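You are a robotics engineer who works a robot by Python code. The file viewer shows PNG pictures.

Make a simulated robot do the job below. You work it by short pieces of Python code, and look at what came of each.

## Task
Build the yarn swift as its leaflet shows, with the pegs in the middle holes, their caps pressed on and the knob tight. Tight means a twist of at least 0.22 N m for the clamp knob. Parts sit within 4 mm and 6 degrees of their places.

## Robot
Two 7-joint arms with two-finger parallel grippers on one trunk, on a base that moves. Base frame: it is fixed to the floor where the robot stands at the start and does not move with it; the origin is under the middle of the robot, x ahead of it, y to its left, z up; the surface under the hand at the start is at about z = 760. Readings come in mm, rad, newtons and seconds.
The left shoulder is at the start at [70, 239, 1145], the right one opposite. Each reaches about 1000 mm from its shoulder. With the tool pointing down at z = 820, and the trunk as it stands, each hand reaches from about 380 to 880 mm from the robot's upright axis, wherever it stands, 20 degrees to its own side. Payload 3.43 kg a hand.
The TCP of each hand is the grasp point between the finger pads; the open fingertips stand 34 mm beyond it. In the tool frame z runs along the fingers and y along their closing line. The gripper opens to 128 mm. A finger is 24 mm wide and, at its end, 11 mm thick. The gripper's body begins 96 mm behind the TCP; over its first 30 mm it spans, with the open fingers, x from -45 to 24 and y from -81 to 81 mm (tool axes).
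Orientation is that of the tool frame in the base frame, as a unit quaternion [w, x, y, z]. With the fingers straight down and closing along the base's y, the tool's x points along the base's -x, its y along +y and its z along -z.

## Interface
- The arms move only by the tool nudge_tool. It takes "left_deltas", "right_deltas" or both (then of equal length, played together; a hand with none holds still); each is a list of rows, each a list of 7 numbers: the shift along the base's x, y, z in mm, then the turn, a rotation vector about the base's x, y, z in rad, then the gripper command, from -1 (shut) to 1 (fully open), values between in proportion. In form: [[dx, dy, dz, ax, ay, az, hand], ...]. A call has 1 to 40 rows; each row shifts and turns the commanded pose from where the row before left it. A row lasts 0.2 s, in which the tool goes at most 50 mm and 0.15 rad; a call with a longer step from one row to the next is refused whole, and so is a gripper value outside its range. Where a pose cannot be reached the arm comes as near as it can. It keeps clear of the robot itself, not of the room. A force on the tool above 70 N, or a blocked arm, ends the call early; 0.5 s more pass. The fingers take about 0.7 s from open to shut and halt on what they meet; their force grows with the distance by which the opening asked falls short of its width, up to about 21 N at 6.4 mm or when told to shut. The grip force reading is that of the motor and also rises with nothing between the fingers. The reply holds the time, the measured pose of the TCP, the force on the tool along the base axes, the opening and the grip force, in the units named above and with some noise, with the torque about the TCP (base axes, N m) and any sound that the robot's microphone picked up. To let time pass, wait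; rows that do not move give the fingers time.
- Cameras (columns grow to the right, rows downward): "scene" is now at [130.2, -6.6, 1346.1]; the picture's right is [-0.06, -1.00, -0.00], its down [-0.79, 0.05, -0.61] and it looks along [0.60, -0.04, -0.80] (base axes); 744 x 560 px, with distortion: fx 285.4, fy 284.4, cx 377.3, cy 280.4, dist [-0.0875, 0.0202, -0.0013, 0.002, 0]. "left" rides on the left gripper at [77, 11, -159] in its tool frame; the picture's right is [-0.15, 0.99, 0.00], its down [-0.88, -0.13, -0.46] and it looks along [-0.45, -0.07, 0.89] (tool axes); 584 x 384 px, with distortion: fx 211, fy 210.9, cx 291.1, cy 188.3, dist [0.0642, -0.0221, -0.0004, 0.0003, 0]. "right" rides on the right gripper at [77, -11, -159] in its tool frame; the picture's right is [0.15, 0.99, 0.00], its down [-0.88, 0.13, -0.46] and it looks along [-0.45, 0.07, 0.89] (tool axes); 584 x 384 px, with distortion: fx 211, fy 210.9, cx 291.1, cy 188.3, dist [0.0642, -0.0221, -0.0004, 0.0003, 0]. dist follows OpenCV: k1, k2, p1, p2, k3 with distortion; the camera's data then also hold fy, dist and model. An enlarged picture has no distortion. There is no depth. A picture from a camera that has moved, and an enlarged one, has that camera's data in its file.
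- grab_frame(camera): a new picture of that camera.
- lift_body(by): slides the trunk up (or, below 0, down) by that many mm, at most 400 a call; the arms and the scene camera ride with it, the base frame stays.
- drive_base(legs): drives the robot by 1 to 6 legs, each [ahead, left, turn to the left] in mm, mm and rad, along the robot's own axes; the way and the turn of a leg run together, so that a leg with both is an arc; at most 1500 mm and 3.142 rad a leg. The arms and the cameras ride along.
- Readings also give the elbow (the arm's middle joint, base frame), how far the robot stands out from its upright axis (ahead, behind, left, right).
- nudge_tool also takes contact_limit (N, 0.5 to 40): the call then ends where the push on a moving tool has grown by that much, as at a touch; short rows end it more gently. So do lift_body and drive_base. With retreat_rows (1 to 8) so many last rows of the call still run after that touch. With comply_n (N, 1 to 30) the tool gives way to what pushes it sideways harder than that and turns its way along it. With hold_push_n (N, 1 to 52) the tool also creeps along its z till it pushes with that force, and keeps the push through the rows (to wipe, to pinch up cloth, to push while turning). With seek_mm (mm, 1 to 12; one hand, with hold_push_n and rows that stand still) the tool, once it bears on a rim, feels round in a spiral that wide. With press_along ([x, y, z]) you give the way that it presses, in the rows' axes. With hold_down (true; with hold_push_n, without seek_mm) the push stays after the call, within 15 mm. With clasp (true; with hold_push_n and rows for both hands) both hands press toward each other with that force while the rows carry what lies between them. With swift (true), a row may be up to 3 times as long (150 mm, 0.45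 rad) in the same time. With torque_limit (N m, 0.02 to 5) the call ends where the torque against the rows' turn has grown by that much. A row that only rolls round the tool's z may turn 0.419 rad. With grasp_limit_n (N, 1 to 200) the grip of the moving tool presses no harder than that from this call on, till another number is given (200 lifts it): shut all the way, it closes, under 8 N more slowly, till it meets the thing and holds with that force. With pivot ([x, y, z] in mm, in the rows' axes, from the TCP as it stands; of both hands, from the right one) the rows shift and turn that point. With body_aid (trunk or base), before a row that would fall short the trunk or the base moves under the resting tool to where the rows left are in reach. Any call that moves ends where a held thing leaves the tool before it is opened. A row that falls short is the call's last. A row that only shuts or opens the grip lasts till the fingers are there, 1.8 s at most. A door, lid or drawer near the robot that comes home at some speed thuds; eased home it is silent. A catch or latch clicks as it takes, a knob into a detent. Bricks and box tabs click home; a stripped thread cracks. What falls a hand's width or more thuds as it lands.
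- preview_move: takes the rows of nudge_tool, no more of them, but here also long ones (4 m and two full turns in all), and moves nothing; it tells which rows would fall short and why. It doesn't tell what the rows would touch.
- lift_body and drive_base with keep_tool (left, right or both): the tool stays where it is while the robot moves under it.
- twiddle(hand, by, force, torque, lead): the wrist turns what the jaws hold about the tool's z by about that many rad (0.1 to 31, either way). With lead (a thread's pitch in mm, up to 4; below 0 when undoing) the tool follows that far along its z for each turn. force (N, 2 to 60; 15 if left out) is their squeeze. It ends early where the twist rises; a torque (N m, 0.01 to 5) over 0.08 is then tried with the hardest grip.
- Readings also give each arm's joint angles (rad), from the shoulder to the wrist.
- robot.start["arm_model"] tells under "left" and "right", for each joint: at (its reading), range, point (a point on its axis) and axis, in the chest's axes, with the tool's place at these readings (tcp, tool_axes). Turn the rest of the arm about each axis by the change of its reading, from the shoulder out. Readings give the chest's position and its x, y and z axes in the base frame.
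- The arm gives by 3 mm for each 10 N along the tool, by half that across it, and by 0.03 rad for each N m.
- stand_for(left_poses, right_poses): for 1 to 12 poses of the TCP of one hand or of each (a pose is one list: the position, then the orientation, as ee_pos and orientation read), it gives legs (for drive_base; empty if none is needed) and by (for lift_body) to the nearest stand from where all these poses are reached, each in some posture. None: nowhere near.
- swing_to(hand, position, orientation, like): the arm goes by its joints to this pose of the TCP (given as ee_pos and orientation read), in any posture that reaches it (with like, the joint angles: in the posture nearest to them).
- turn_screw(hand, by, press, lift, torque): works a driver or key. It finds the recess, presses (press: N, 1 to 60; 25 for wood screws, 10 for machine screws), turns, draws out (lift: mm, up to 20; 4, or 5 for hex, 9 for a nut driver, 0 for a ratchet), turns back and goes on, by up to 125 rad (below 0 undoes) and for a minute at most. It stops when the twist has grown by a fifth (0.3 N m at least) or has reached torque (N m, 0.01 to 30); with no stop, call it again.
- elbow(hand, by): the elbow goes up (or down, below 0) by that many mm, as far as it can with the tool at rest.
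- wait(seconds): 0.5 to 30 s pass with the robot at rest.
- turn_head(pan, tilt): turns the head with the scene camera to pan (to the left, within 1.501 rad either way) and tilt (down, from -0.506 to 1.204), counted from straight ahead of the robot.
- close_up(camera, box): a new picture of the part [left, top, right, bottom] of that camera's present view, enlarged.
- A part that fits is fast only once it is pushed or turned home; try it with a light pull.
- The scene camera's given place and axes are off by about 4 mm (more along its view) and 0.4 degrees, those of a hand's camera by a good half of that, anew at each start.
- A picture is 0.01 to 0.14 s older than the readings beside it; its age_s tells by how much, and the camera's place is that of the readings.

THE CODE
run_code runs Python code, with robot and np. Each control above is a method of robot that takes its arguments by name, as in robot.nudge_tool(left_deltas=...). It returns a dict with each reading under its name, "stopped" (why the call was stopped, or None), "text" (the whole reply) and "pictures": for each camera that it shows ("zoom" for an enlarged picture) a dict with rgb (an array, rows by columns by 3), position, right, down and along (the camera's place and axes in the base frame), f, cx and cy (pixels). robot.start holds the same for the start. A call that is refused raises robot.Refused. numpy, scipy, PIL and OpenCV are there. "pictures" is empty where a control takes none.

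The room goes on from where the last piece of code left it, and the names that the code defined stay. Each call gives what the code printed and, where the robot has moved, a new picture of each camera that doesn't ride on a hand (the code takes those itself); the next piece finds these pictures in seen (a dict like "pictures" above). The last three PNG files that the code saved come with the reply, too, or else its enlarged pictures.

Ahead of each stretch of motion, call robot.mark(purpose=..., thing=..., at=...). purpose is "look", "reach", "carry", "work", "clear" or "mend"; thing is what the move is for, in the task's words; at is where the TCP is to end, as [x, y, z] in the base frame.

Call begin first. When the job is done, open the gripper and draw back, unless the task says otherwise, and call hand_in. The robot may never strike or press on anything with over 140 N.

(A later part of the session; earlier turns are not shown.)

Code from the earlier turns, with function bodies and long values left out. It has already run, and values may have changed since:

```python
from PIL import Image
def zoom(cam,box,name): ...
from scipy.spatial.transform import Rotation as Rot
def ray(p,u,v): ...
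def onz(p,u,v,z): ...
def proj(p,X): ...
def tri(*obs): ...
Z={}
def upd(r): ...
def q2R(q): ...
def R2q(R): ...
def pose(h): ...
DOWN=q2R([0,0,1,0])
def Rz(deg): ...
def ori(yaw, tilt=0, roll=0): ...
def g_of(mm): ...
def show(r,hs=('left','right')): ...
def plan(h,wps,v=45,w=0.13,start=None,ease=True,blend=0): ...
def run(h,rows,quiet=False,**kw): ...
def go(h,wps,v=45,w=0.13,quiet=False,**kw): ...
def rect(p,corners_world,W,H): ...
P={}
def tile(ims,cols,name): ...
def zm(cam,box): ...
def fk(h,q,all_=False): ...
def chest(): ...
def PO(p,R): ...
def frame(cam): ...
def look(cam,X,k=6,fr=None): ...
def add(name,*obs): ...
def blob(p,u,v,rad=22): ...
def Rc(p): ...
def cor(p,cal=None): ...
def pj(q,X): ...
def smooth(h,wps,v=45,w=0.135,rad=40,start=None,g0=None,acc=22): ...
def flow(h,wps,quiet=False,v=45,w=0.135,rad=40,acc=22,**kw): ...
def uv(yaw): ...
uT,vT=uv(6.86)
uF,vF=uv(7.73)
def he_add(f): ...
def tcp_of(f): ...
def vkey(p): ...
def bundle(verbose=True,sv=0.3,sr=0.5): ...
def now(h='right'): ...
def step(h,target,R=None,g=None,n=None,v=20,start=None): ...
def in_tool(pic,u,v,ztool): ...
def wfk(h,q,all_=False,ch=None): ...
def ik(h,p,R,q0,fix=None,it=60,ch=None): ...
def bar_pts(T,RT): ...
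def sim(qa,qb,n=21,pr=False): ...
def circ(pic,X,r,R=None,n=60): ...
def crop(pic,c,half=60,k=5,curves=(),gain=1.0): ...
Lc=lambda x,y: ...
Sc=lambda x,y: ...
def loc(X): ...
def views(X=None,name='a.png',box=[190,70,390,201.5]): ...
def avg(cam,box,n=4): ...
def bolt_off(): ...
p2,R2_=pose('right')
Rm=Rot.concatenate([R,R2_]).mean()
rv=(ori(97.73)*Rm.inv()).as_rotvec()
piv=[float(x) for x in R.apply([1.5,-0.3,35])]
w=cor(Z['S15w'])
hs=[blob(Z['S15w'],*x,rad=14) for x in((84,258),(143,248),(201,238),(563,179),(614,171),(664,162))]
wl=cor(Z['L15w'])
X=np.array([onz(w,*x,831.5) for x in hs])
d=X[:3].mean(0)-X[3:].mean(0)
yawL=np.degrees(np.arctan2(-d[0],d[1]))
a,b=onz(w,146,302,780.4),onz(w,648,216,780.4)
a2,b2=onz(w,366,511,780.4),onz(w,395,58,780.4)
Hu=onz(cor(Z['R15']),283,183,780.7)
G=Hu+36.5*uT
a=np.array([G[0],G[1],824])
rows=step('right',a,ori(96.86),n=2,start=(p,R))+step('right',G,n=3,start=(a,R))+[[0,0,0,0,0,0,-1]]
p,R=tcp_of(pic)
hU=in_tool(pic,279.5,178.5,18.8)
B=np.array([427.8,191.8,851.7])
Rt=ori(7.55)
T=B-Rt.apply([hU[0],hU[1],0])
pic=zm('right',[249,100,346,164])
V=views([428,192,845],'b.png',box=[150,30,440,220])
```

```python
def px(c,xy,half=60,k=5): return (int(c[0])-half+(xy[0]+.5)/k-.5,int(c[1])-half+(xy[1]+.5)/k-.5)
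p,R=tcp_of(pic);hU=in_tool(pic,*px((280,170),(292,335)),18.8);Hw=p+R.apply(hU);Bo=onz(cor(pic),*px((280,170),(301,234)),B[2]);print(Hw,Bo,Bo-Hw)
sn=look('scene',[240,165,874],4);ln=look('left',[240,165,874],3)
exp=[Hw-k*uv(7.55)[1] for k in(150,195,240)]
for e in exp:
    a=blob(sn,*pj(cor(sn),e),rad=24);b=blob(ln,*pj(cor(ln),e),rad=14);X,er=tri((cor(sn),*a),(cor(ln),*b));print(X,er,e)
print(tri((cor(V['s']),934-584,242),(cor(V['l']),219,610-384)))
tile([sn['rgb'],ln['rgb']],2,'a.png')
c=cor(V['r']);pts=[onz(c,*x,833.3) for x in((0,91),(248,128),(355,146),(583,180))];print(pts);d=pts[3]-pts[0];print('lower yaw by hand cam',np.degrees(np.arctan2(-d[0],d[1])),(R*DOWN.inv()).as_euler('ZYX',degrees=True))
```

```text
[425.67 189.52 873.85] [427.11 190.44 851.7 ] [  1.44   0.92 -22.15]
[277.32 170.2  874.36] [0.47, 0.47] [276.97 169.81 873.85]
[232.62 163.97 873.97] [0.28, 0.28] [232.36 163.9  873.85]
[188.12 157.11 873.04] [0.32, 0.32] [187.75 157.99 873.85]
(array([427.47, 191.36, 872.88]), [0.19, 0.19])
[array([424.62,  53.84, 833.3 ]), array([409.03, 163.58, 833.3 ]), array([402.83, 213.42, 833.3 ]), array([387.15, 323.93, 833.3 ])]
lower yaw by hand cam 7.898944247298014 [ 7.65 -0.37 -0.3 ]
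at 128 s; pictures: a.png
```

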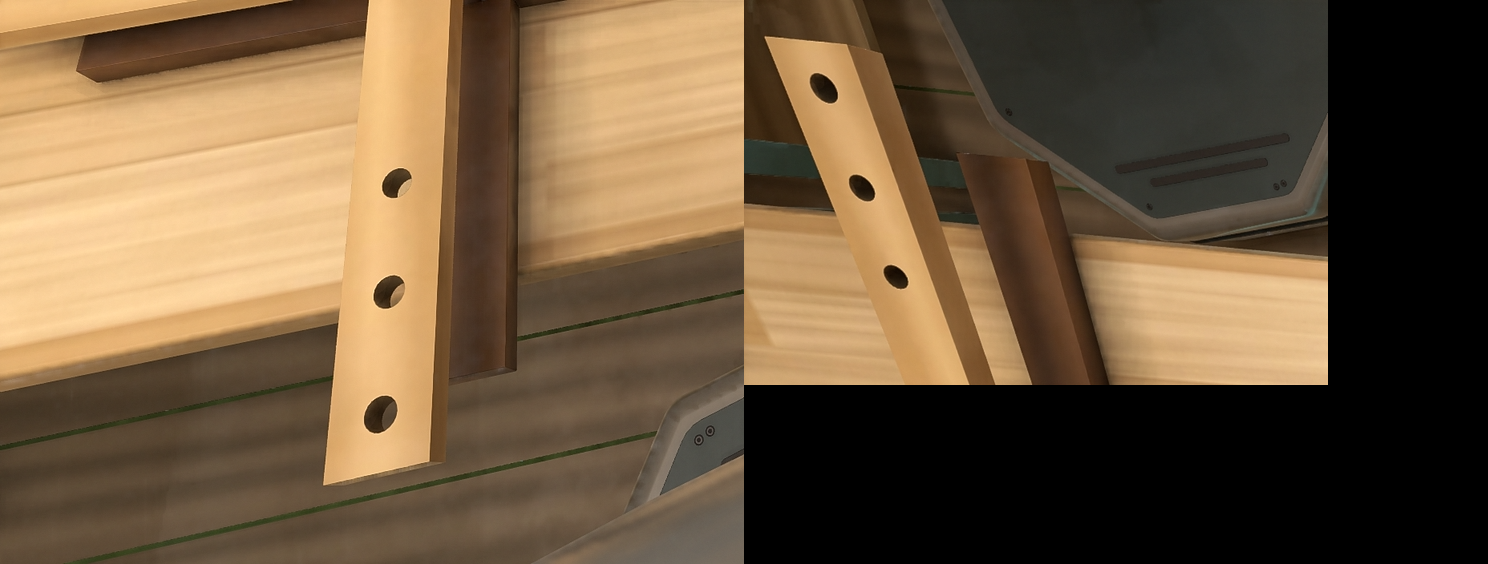

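```python
rows=[[1.3,0.8,-5,0,0,0,-1],[0,0,-5,0,0,0,-1],[0,0,-3,0,0,0,-1],[0,0,-3,0,0,0,-1],[0,0,-5,0,0,0,-1],[0,0,-5,0,0,0,-1]]
r=run('right',rows,contact_limit=4)
pic=zm('right',[249,100,346,164]);he_add(pic);p,R=tcp_of(pic);print(p)
Hw=p+R.apply(hU);Bh=np.array([Hw[0],Hw[1],B[2]])
tile([crop(pic,(280,176),gain=1.2),crop(pic,(280,176),curves=[(circ(pic,Hw,4.7),(0,255,0)),(circ(pic,Bh,3.0),(0,0,255))],gain=1.2)],2,'a.png')
```

```text
t 130.2 stopped: stopped in row 6 (right hand): the force on the tool changed by as much as was asked; the commanded pose now lies on the row's line, as far along as the tool got
right [466.7 198.2 869.8] ypr [ 7.8  -0.1  -0.24] F [1.4, -1.2, -2.3] T [0.02, -0.07, 0.03] gap 39.6 gf 21.1
   q [1.393, 0.126, -1.477, 1.782, 1.408, -1.679, 1.876] elb [576.7, -122.5, 1077.4]
  * right joints allow a turn about the tool's z of : [1.222, -4.887]
  * stopped in row 6 (right hand) : the force on the tool changed by as much as was asked; the commanded pose now lies on the row's line, as far along as the tool got
[466.59 198.76 870.37]
at 130 s; pictures: scene, a.png
```

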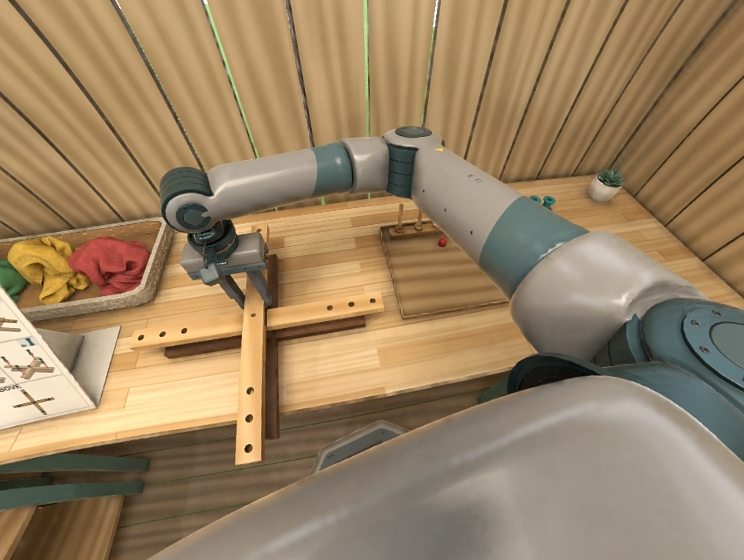

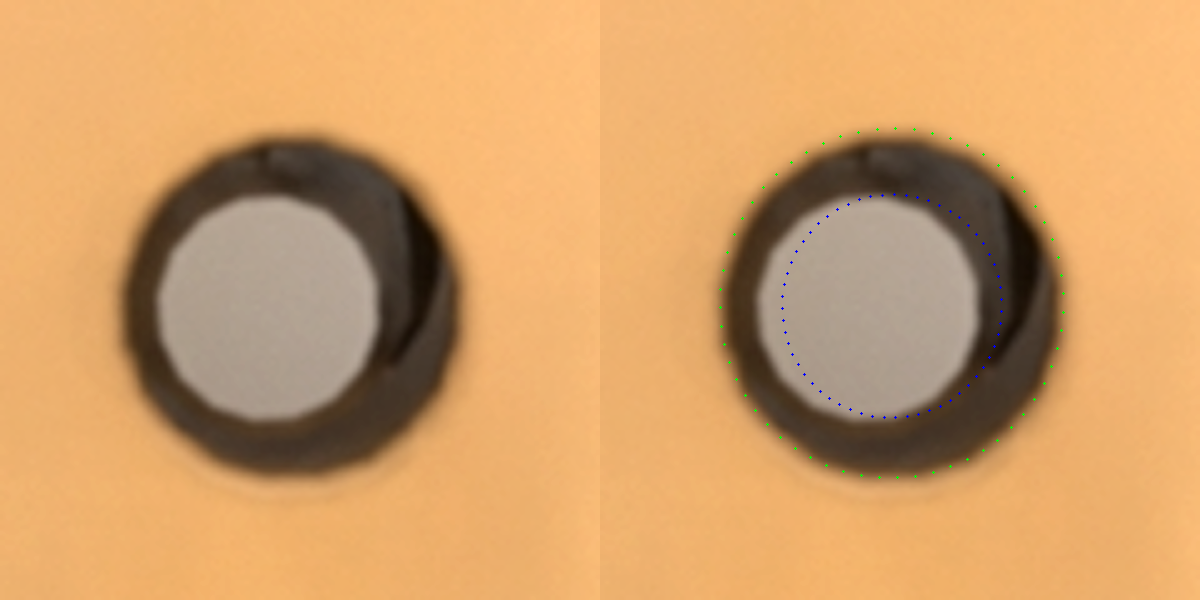

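```python
rows=[[0.1,-0.55,-1,0,0,0,-1],[0,0,-1.5,0,0,0,-1],[0,0,-1.5,0,0,0,-1]]
r=run('right',rows,contact_limit=6)
def hole_view():
    pic=zm('right',[249,100,346,164]);he_add(pic);p,R=tcp_of(pic);print(p)
    Hw=p+R.apply(hU);Bh=np.array([Hw[0],Hw[1],B[2]]);l=look('left',[428,192,835]);s=look('scene',[428,192,835])
    tile([crop(pic,(280,176),curves=[(circ(pic,Hw,4.7),(0,255,0)),(circ(pic,Bh,3.0),(0,0,255))],gain=1.2),crop(pic,(280,185),half=200,k=1.5),crop(l,pj(cor(l),[428,192,835]),half=100,k=3),crop(s,pj(cor(s),[428,192,835]),half=100,k=3)],2,'a.png')
hole_view()
```

```text
t 131.2 stopped: None
right [466.8 196.9 868.2] ypr [7.68 0.46 0.03] F [-0.5, 1.1, 2.4] T [0.08, 0.27, -0.05] gap 39.7 gf 20.8
   q [1.386, 0.133, -1.475, 1.78, 1.408, -1.672, 1.869] elb [577.3, -125.8, 1075.5]
  * right joints allow a turn about the tool's z of : [1.222, -4.887]
[466.53 197.86 866.15]
at 131 s; pictures: scene, a.png
```

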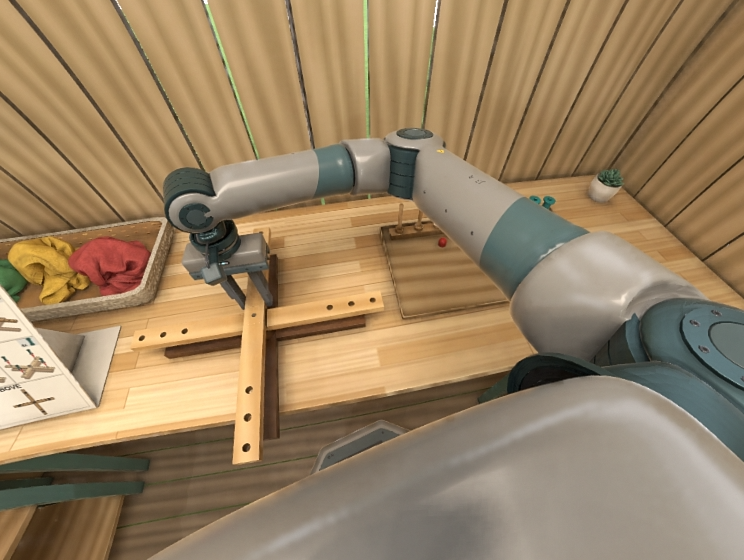

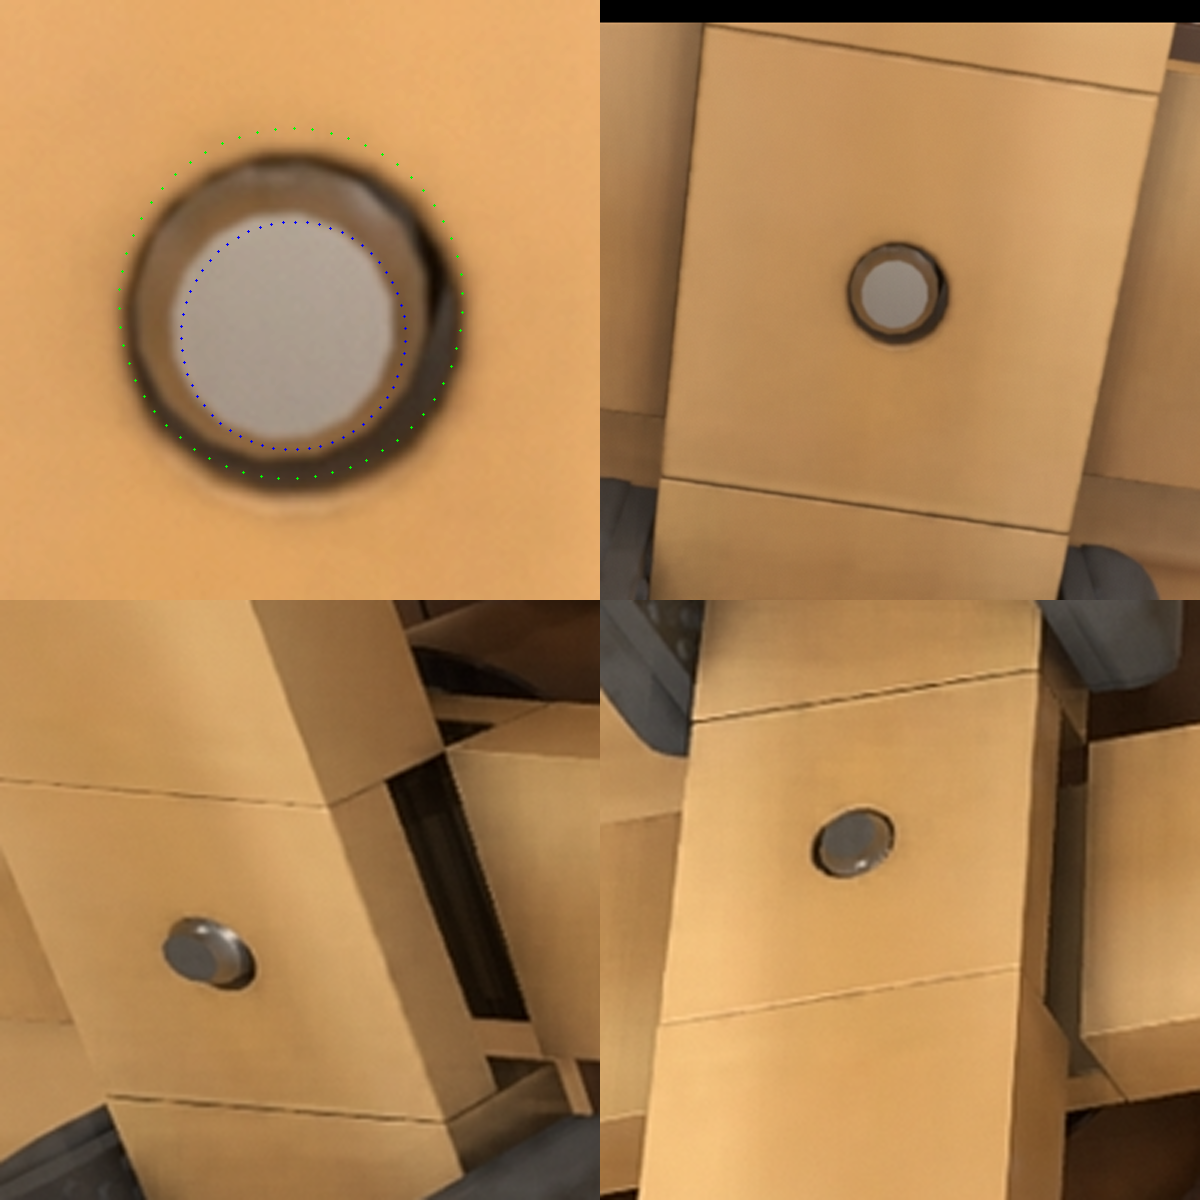

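```python
def bar_state(z0=852):
    sn=look('scene',[240,165,z0],4);ln=look('left',[240,165,z0],3);out=[]
    for k in(150,195,240):
        best=None
        for dz in range(-6,22,2):
            e=np.array([427.8,191.8,z0+dz*k/195])-k*uv(7.7)[1]
            a0,b0=pj(cor(sn),e),pj(cor(ln),e);a=blob(sn,*a0,rad=24);b=blob(ln,*b0,rad=20)
            if tuple(a)==tuple(a0) or tuple(b)==tuple(b0): continue
            X,er=tri((cor(sn),*a),(cor(ln),*b));sc=np.linalg.norm(X-e)
            if best is None or sc<best[0]: best=(sc,X,er)
        if best: out.append(best[1]);print(k,best[1],best[2])
    tile([sn['rgb'],ln['rgb']],2,'b.png');return out
o=bar_state()
w=zm('scene',[115,235,405,453]);hs=[blob(w,*pj(cor(w),np.array([428,192,833.3])+k*uv(7.55)[0]),rad=14) for k in(240,195,150,-150,-195,-240)]
X=np.array([onz(cor(w),*x,833.3) for x in hs]);d=X[:3].mean(0)-X[3:].mean(0);print('lower yaw',np.degrees(np.arctan2(-d[0],d[1])),X.mean(0),np.linalg.norm(X[0]-X[5]))
```

```text
150 [279.89 173.37 854.9 ] [0.03, 0.03]
195 [235.11 166.95 855.89] [0.29, 0.29]
240 [190.53 160.98 857.3 ] [0.4, 0.4]
lower yaw 8.131614671832079 [427.56 191.49 833.3 ] 479.64532656227556
at 131 s; pictures: b.png
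```

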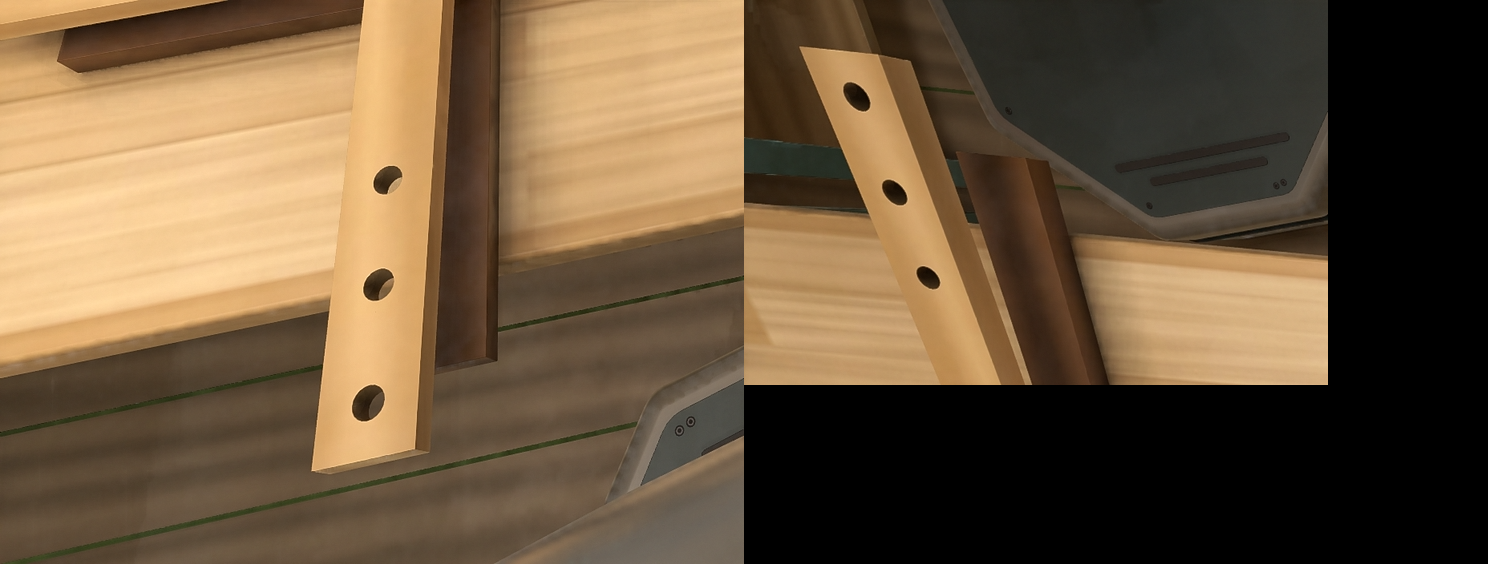

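```python
f,p,R=now();piv=[float(x) for x in R.apply([39,-0.4,27])];rv=-np.radians(1.0)*uF
rows=[[-0.4,-0.3,0.8,*map(float,rv),-1],[-0.4,-0.3,0,0,0,0,-1]]+[[0,0,-1.5,0,0,0,-1]]*11
r=run('right',rows,contact_limit=4,pivot=piv)
hole_view()
```

```text
t 134.0 stopped: stopped in row 11 (right hand): the force on the tool changed by as much as was asked; the commanded pose now lies on the row's line, as far along as the tool got
right [464.7 197.2 858.6] ypr [ 7.45 -1.14 -0.19] F [0.4, 0.2, -2.3] T [0.06, -0.11, 0.0] gap 39.6 gf 21.4
   q [1.379, 0.127, -1.494, 1.796, 1.374, -1.674, 1.89] elb [575.9, -125.7, 1073.3]
  * right joints allow a turn about the tool's z of : [1.222, -4.887]
  * stopped in row 11 (right hand) : the force on the tool changed by as much as was asked; the commanded pose now lies on the row's line, as far along as the tool got
[464.36 196.97 858.49]
at 134 s; pictures: scene, a.png
```

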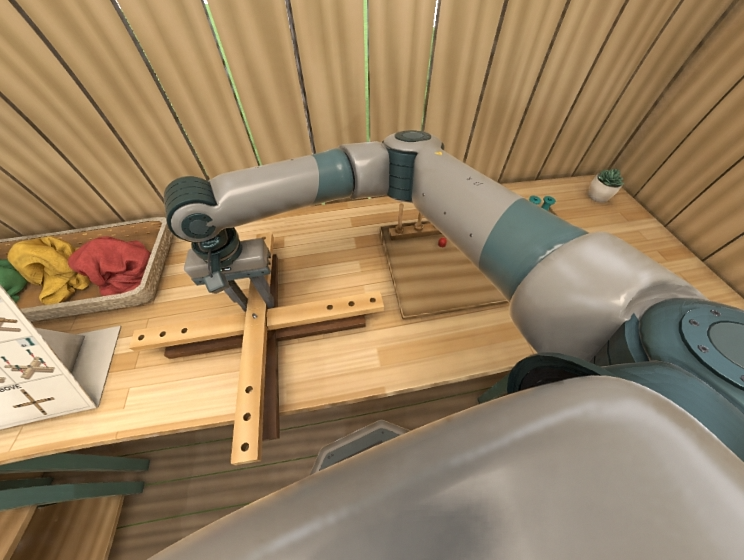

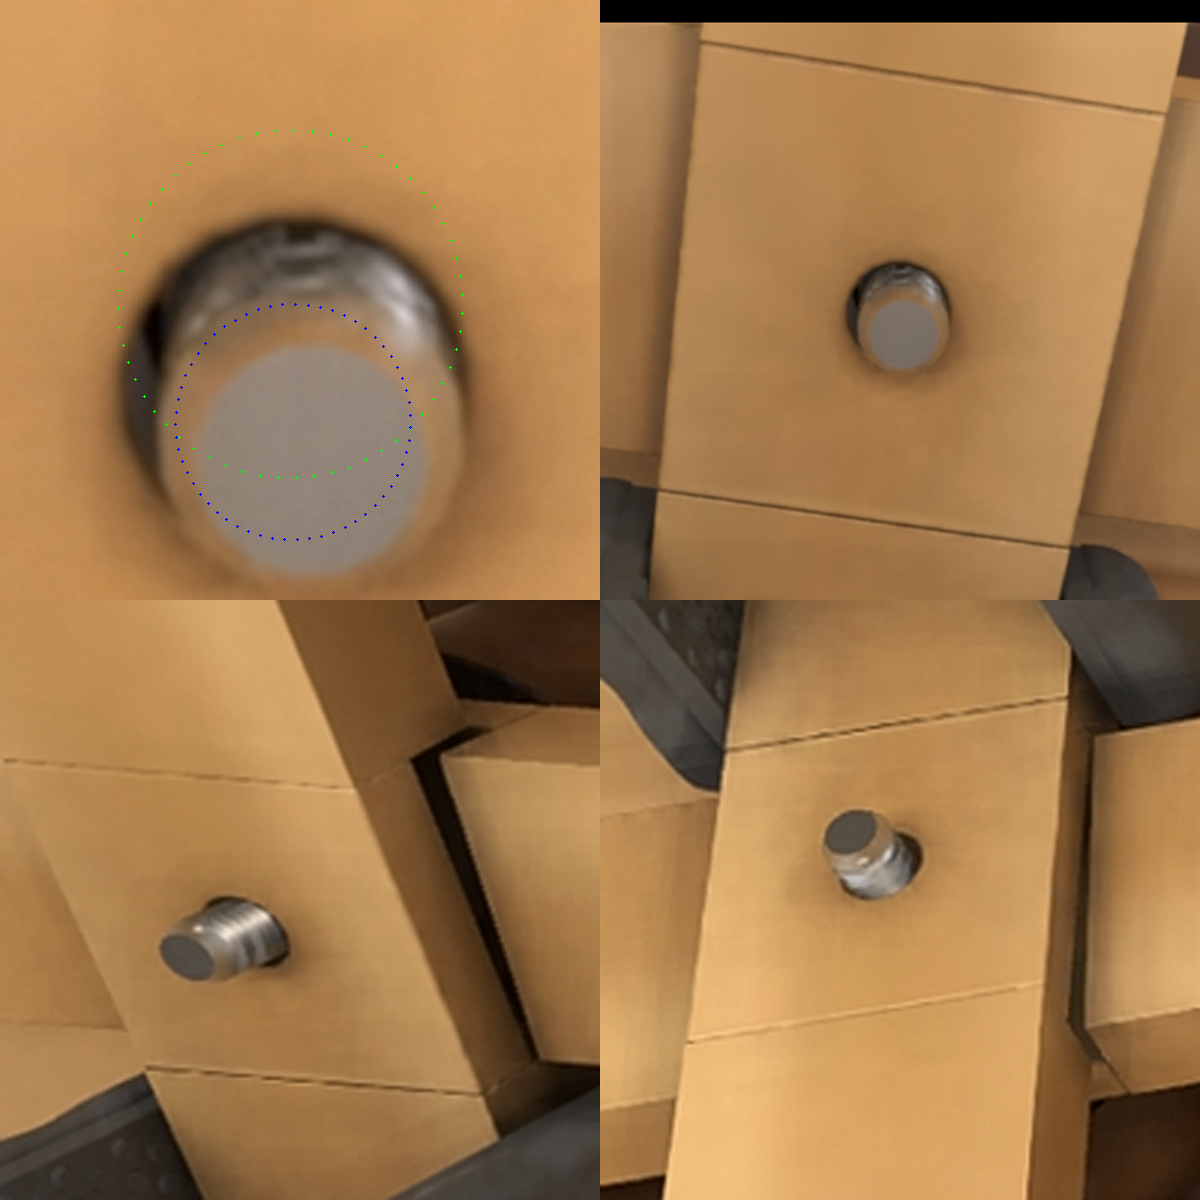

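```python
o=bar_state(848)
l=look('left',[428,192,835]);s=look('scene',[428,192,835]);cl_,cs_=pj(cor(l),[428,192,835]),pj(cor(s),[428,192,835])
pic=zm('right',[249,100,346,164])
PL=lambda x,y:(cor(l),*px(cl_,(x,y-600),100,3));PS=lambda x,y:(cor(s),*px(cs_,(x-600,y-600),100,3));PR=lambda x,y:(cor(pic),*px((280,185),(x-600,y),200,1.5))
for n,ob in dict(nl=[PL(357,792),PS(688,1043),PR(1166,114)],fl=[PL(483,1094),PS(726,751),PR(1075,548)],nr=[PL(5,760),PS(1042,985),PR(700,42)],fr=[PL(146,1069),PS(1068,697),PR(657,491)],bolt=[PL(187,958),PS(851,833),PR(902,335)]).items():
    X,e=tri(*ob);print(n,loc(X),e)
for n,ob in dict(lo_nl=PL(441,754),lo_fl=PL(538,1060),lo_nr=PS(1086,1029),lo_fr=PS(1095,736)).items(): print(n,loc(onz(*ob,833.3)))
```

```text
150 [280.12 172.73 855.96] [0.05, 0.05]
195 [235.51 166.83 859.59] [0.28, 0.28]
240 [191.05 160.69 863.01] [0.36, 0.36]
nl [-19.8   19.51 844.52] [0.86, 0.25, 1.06]
fl [ 20.52  19.63 841.22] [0.52, 0.58, 1.02]
nr [-20.07 -20.03 844.61] [0.65, 0.28, 0.87]
fr [ 20.64 -20.43 841.06] [0.61, 0.39, 0.97]
bolt [ -0.1   -0.07 851.86] [0.66, 0.3, 0.93]
lo_nl [-19.81  21.01 833.3 ]
lo_fl [ 19.92  20.7  833.3 ]
lo_nr [-20.06 -21.43 833.3 ]
lo_fr [ 19.93 -21.19 833.3 ]
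at 134 s; pictures: b.png
```

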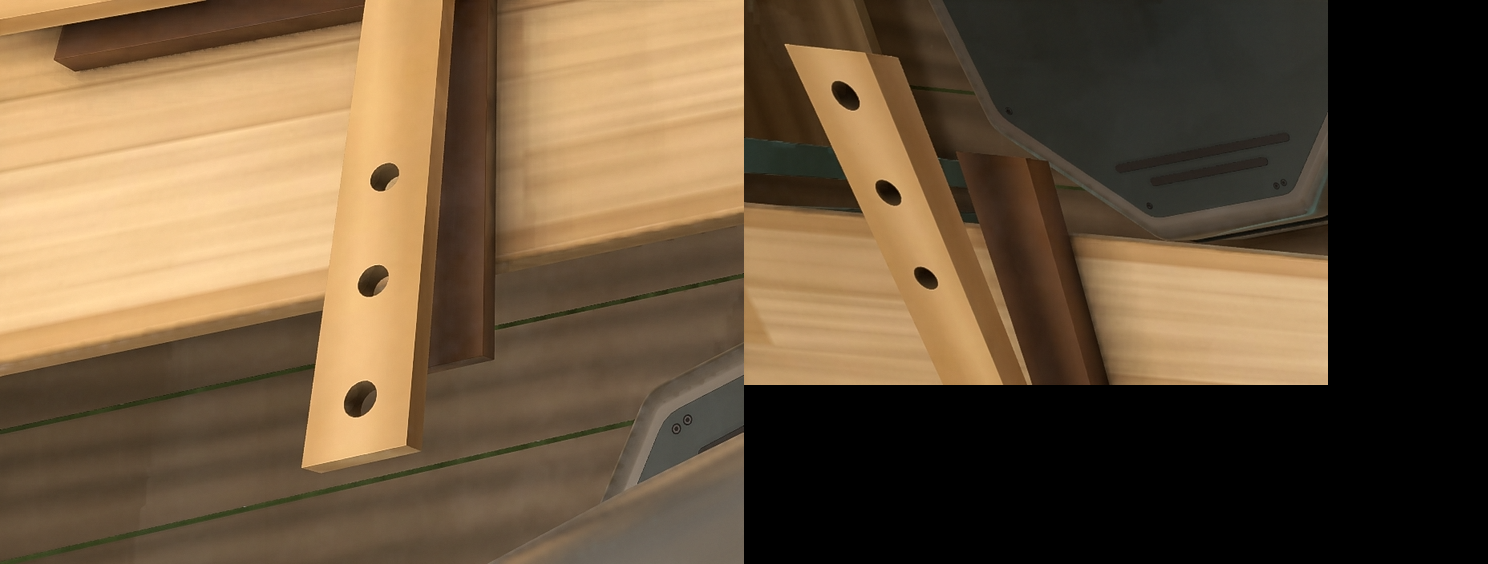

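```python
robot.mark(purpose='mend',thing='upper arm',at=[464,197,851])
f,p,R=now();piv=[float(x) for x in (np.array([427.8,191.8,838.5])-p)];rv=-np.radians(4.8)*uF/3
rows=[[0.3,0.1,0.2,*map(float,rv),-1]]*3+[[0,0,-1.2,0,0,0,-1]]*3+[[0,0,-1.8,0,0,0,-1]]*4
r=run('right',rows,contact_limit=3.5,pivot=piv)
hole_view();o=bar_state(836)
```

```text
t 136.0 stopped: stopped in row 8 (right hand): the force on the tool changed by as much as was asked; the commanded pose now lies on the row's line, as far along as the tool got
right [463.  194.7 860.3] ypr [ 7.69 -5.74 -0.04] F [-1.8, -0.7, -2.1] T [-0.04, -0.04, 0.0] gap 39.6 gf 21.2
   q [1.391, 0.119, -1.517, 1.841, 1.312, -1.684, 1.939] elb [573.6, -120.7, 1077.0]
  * right joints allow a turn about the tool's z of : [1.222, -4.887]
  * stopped in row 8 (right hand) : the force on the tool changed by as much as was asked; the commanded pose now lies on the row's line, as far along as the tool got
[463.98 196.1  860.28]
150 [280.01 172.06 842.4 ] [0.17, 0.17]
195 [235.27 166.08 842.61] [0.32, 0.32]
240 [190.62 160.12 842.86] [0.38, 0.38]
at 136 s; pictures: scene, a.png, b.png
```

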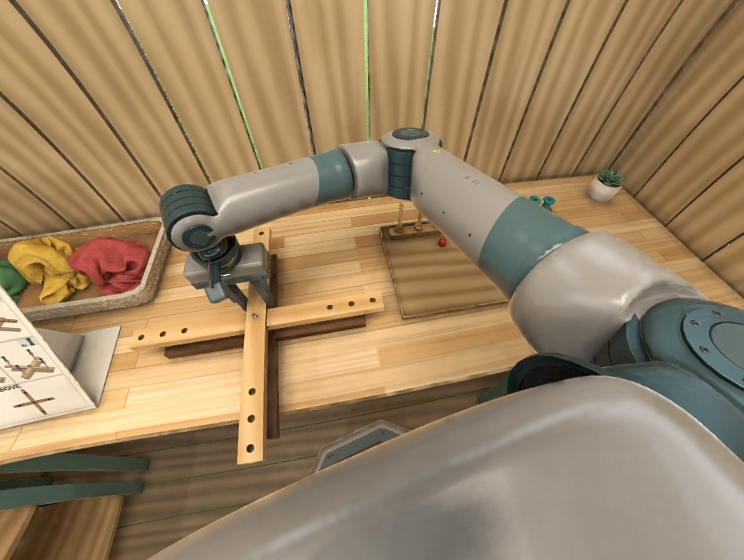

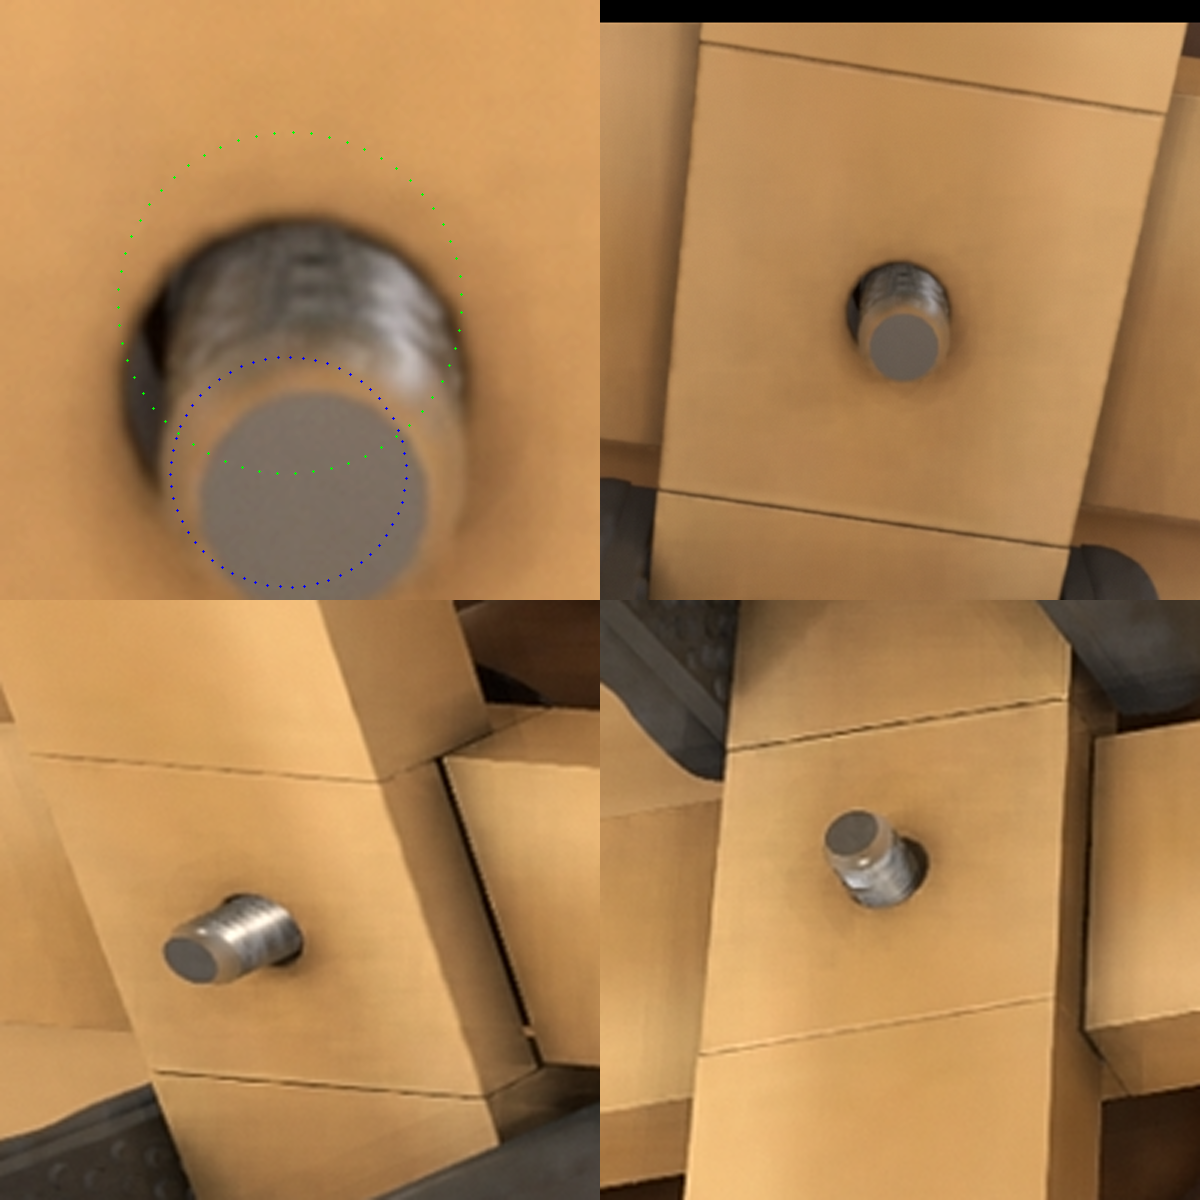

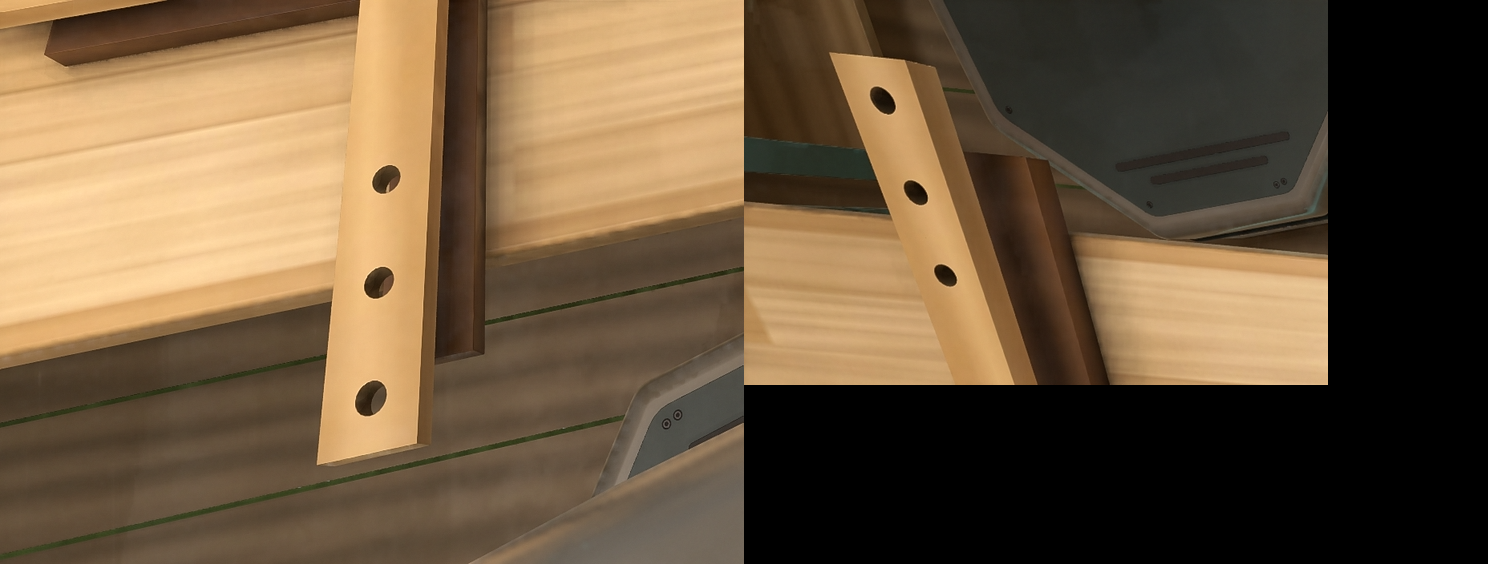

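```python
rows=[[-0.3,0.25,-0.25,0,0,0,-1]]*3+[[-0.1,0.1,-0.5,0,0,0,-1]]*2+[[0,0,-1.2,0,0,0,-1]]*2+[[0,0,-1.6,0,0,0,-1]]*4
r=run('right',rows,contact_limit=4.5)
hole_view();o=bar_state(836)
```

```text
t 138.0 stopped: stopped in row 7 (right hand): the force on the tool changed by as much as was asked; the commanded pose now lies on the row's line, as far along as the tool got
right [462.9 194.9 859.9] ypr [ 7.7  -5.5  -0.14] F [0.0, 0.3, -3.1] T [0.04, -0.05, -0.03] gap 39.6 gf 20.8
   q [1.391, 0.119, -1.517, 1.84, 1.312, -1.684, 1.937] elb [571.8, -117.5, 1075.3]
  * right joints allow a turn about the tool's z of : [1.222, -4.887]
  * stopped in row 7 (right hand) : the force on the tool changed by as much as was asked; the commanded pose now lies on the row's line, as far along as the tool got
[464.73 196.83 860.51]
150 [279.84 171.97 843.2 ] [0.11, 0.11]
195 [235.16 165.88 843.64] [0.3, 0.3]
240 [190.51 159.85 844.17] [0.31, 0.31]
at 138 s; pictures: scene, a.png, b.png
```

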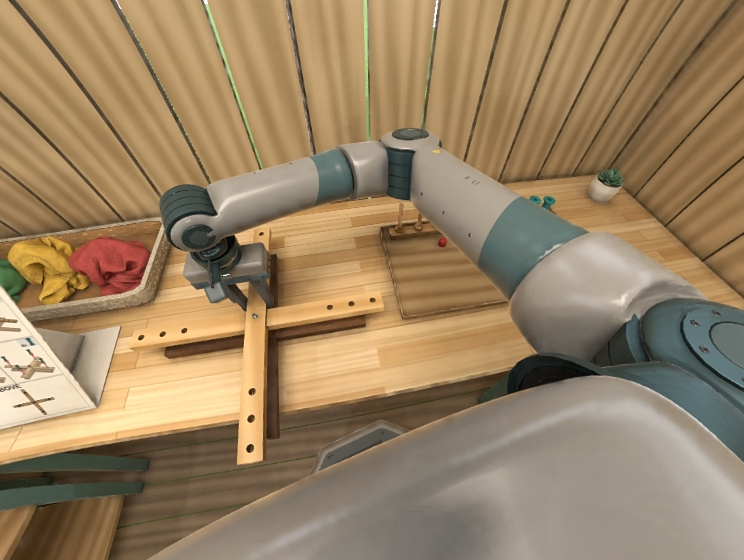

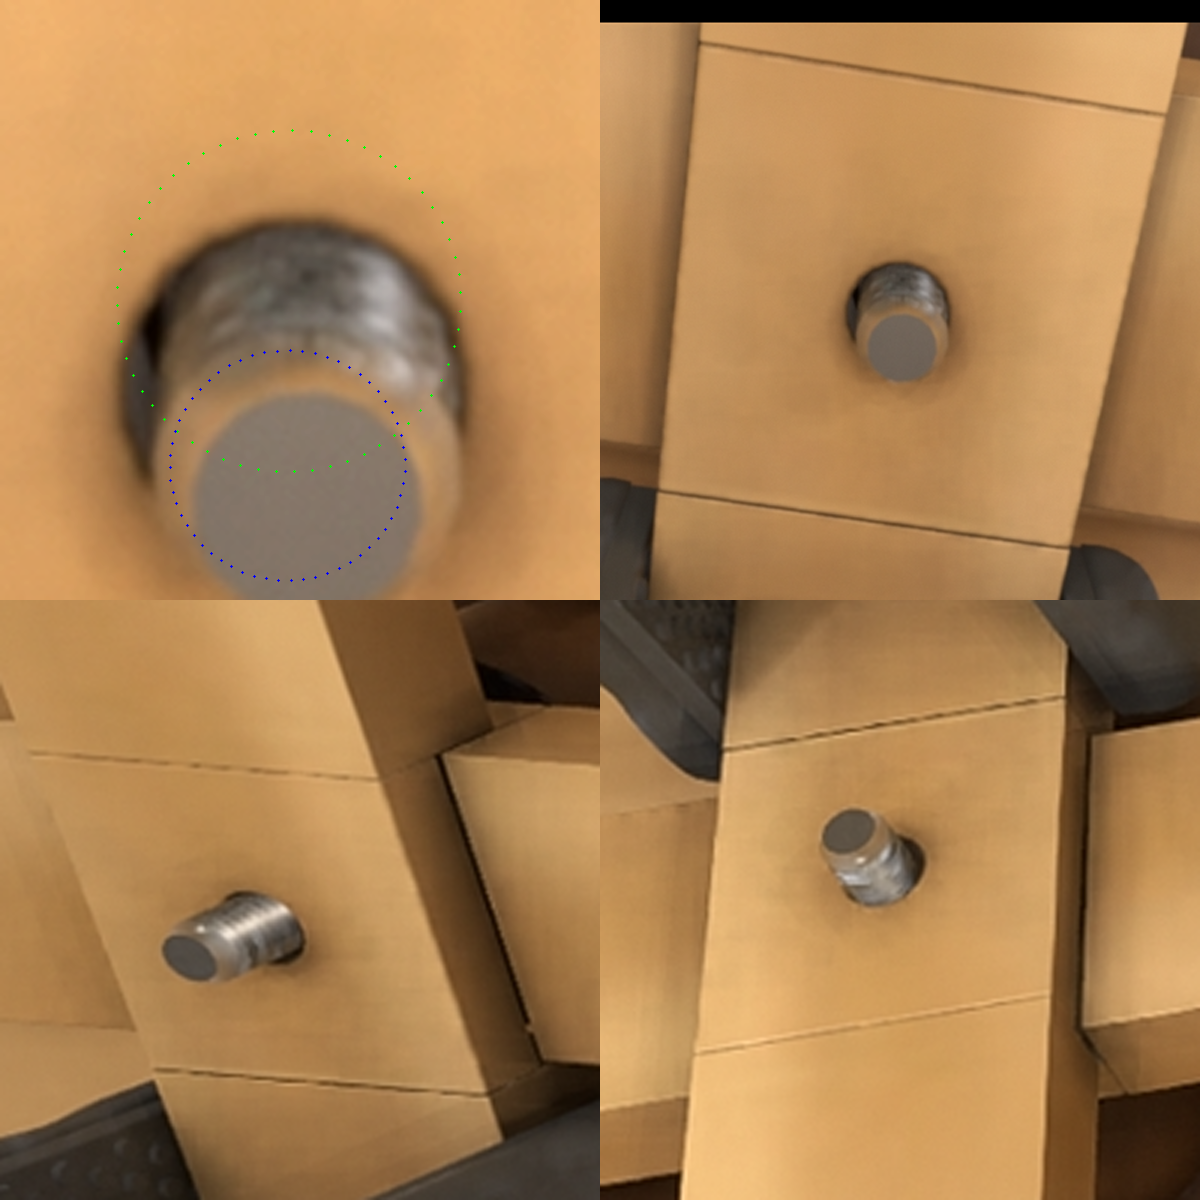

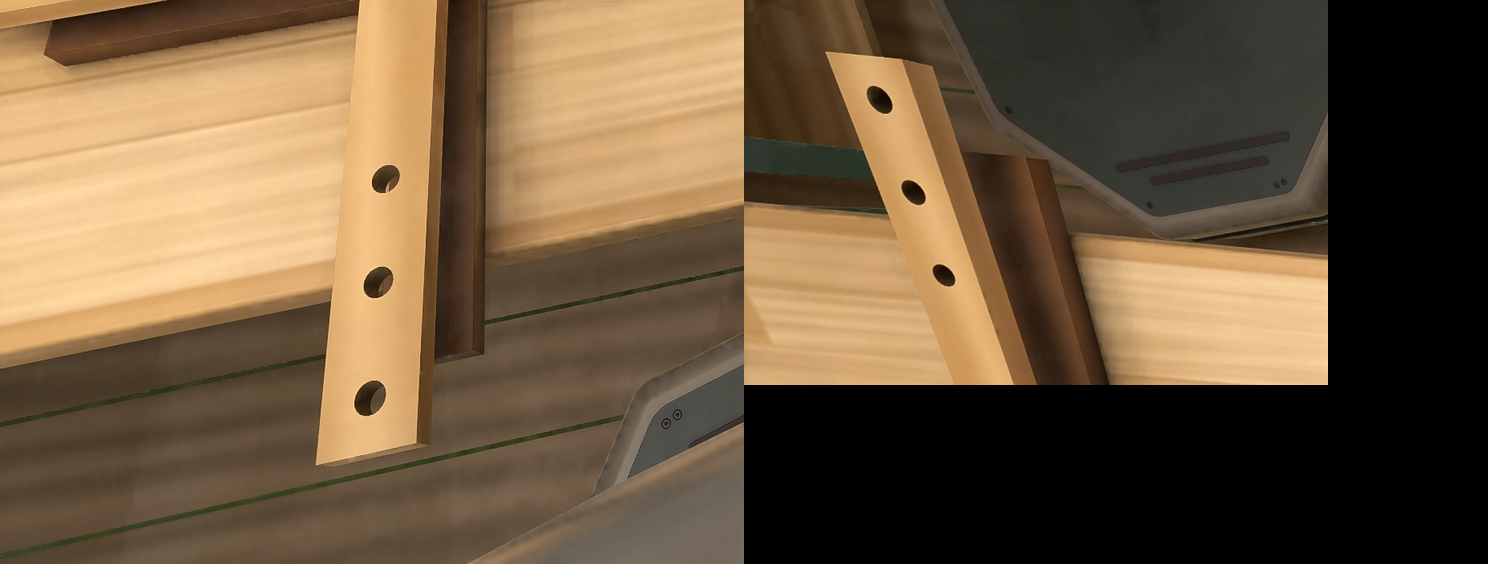

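```python
rows=[[-0.35,0.1,-0.2,0,0,0,-1]]*3+[[-0.2,0.05,-0.35,0,0,0,-1]]*3+[[0,0,-1.2,0,0,0,-1]]*2+[[0,0,-1.6,0,0,0,-1]]*4
r=run('right',rows,contact_limit=4.5)
hole_view();o=bar_state(836)
```

```text
t 141.1 stopped: stopped in row 12 (right hand): the force on the tool changed by as much as was asked; the commanded pose now lies on the row's line, as far along as the tool got
right [462.7 197.5 851. ] ypr [ 7.7  -5.62 -0.15] F [1.1, -0.6, -2.5] T [-0.04, -0.19, 0.04] gap 39.6 gf 21.5
   q [1.379, 0.115, -1.527, 1.836, 1.297, -1.679, 1.937] elb [572.3, -120.7, 1071.1]
  * right joints allow a turn about the tool's z of : [1.222, -4.887]
  * stopped in row 12 (right hand) : the force on the tool changed by as much as was asked; the commanded pose now lies on the row's line, as far along as the tool got
[462.68 195.84 849.97]
150 [278.63 172.51 834.  ] [0.25, 0.25]
195 [233.98 166.38 834.43] [0.3, 0.3]
240 [189.39 160.36 834.85] [0.37, 0.37]
at 141 s; pictures: scene, a.png, b.png
```

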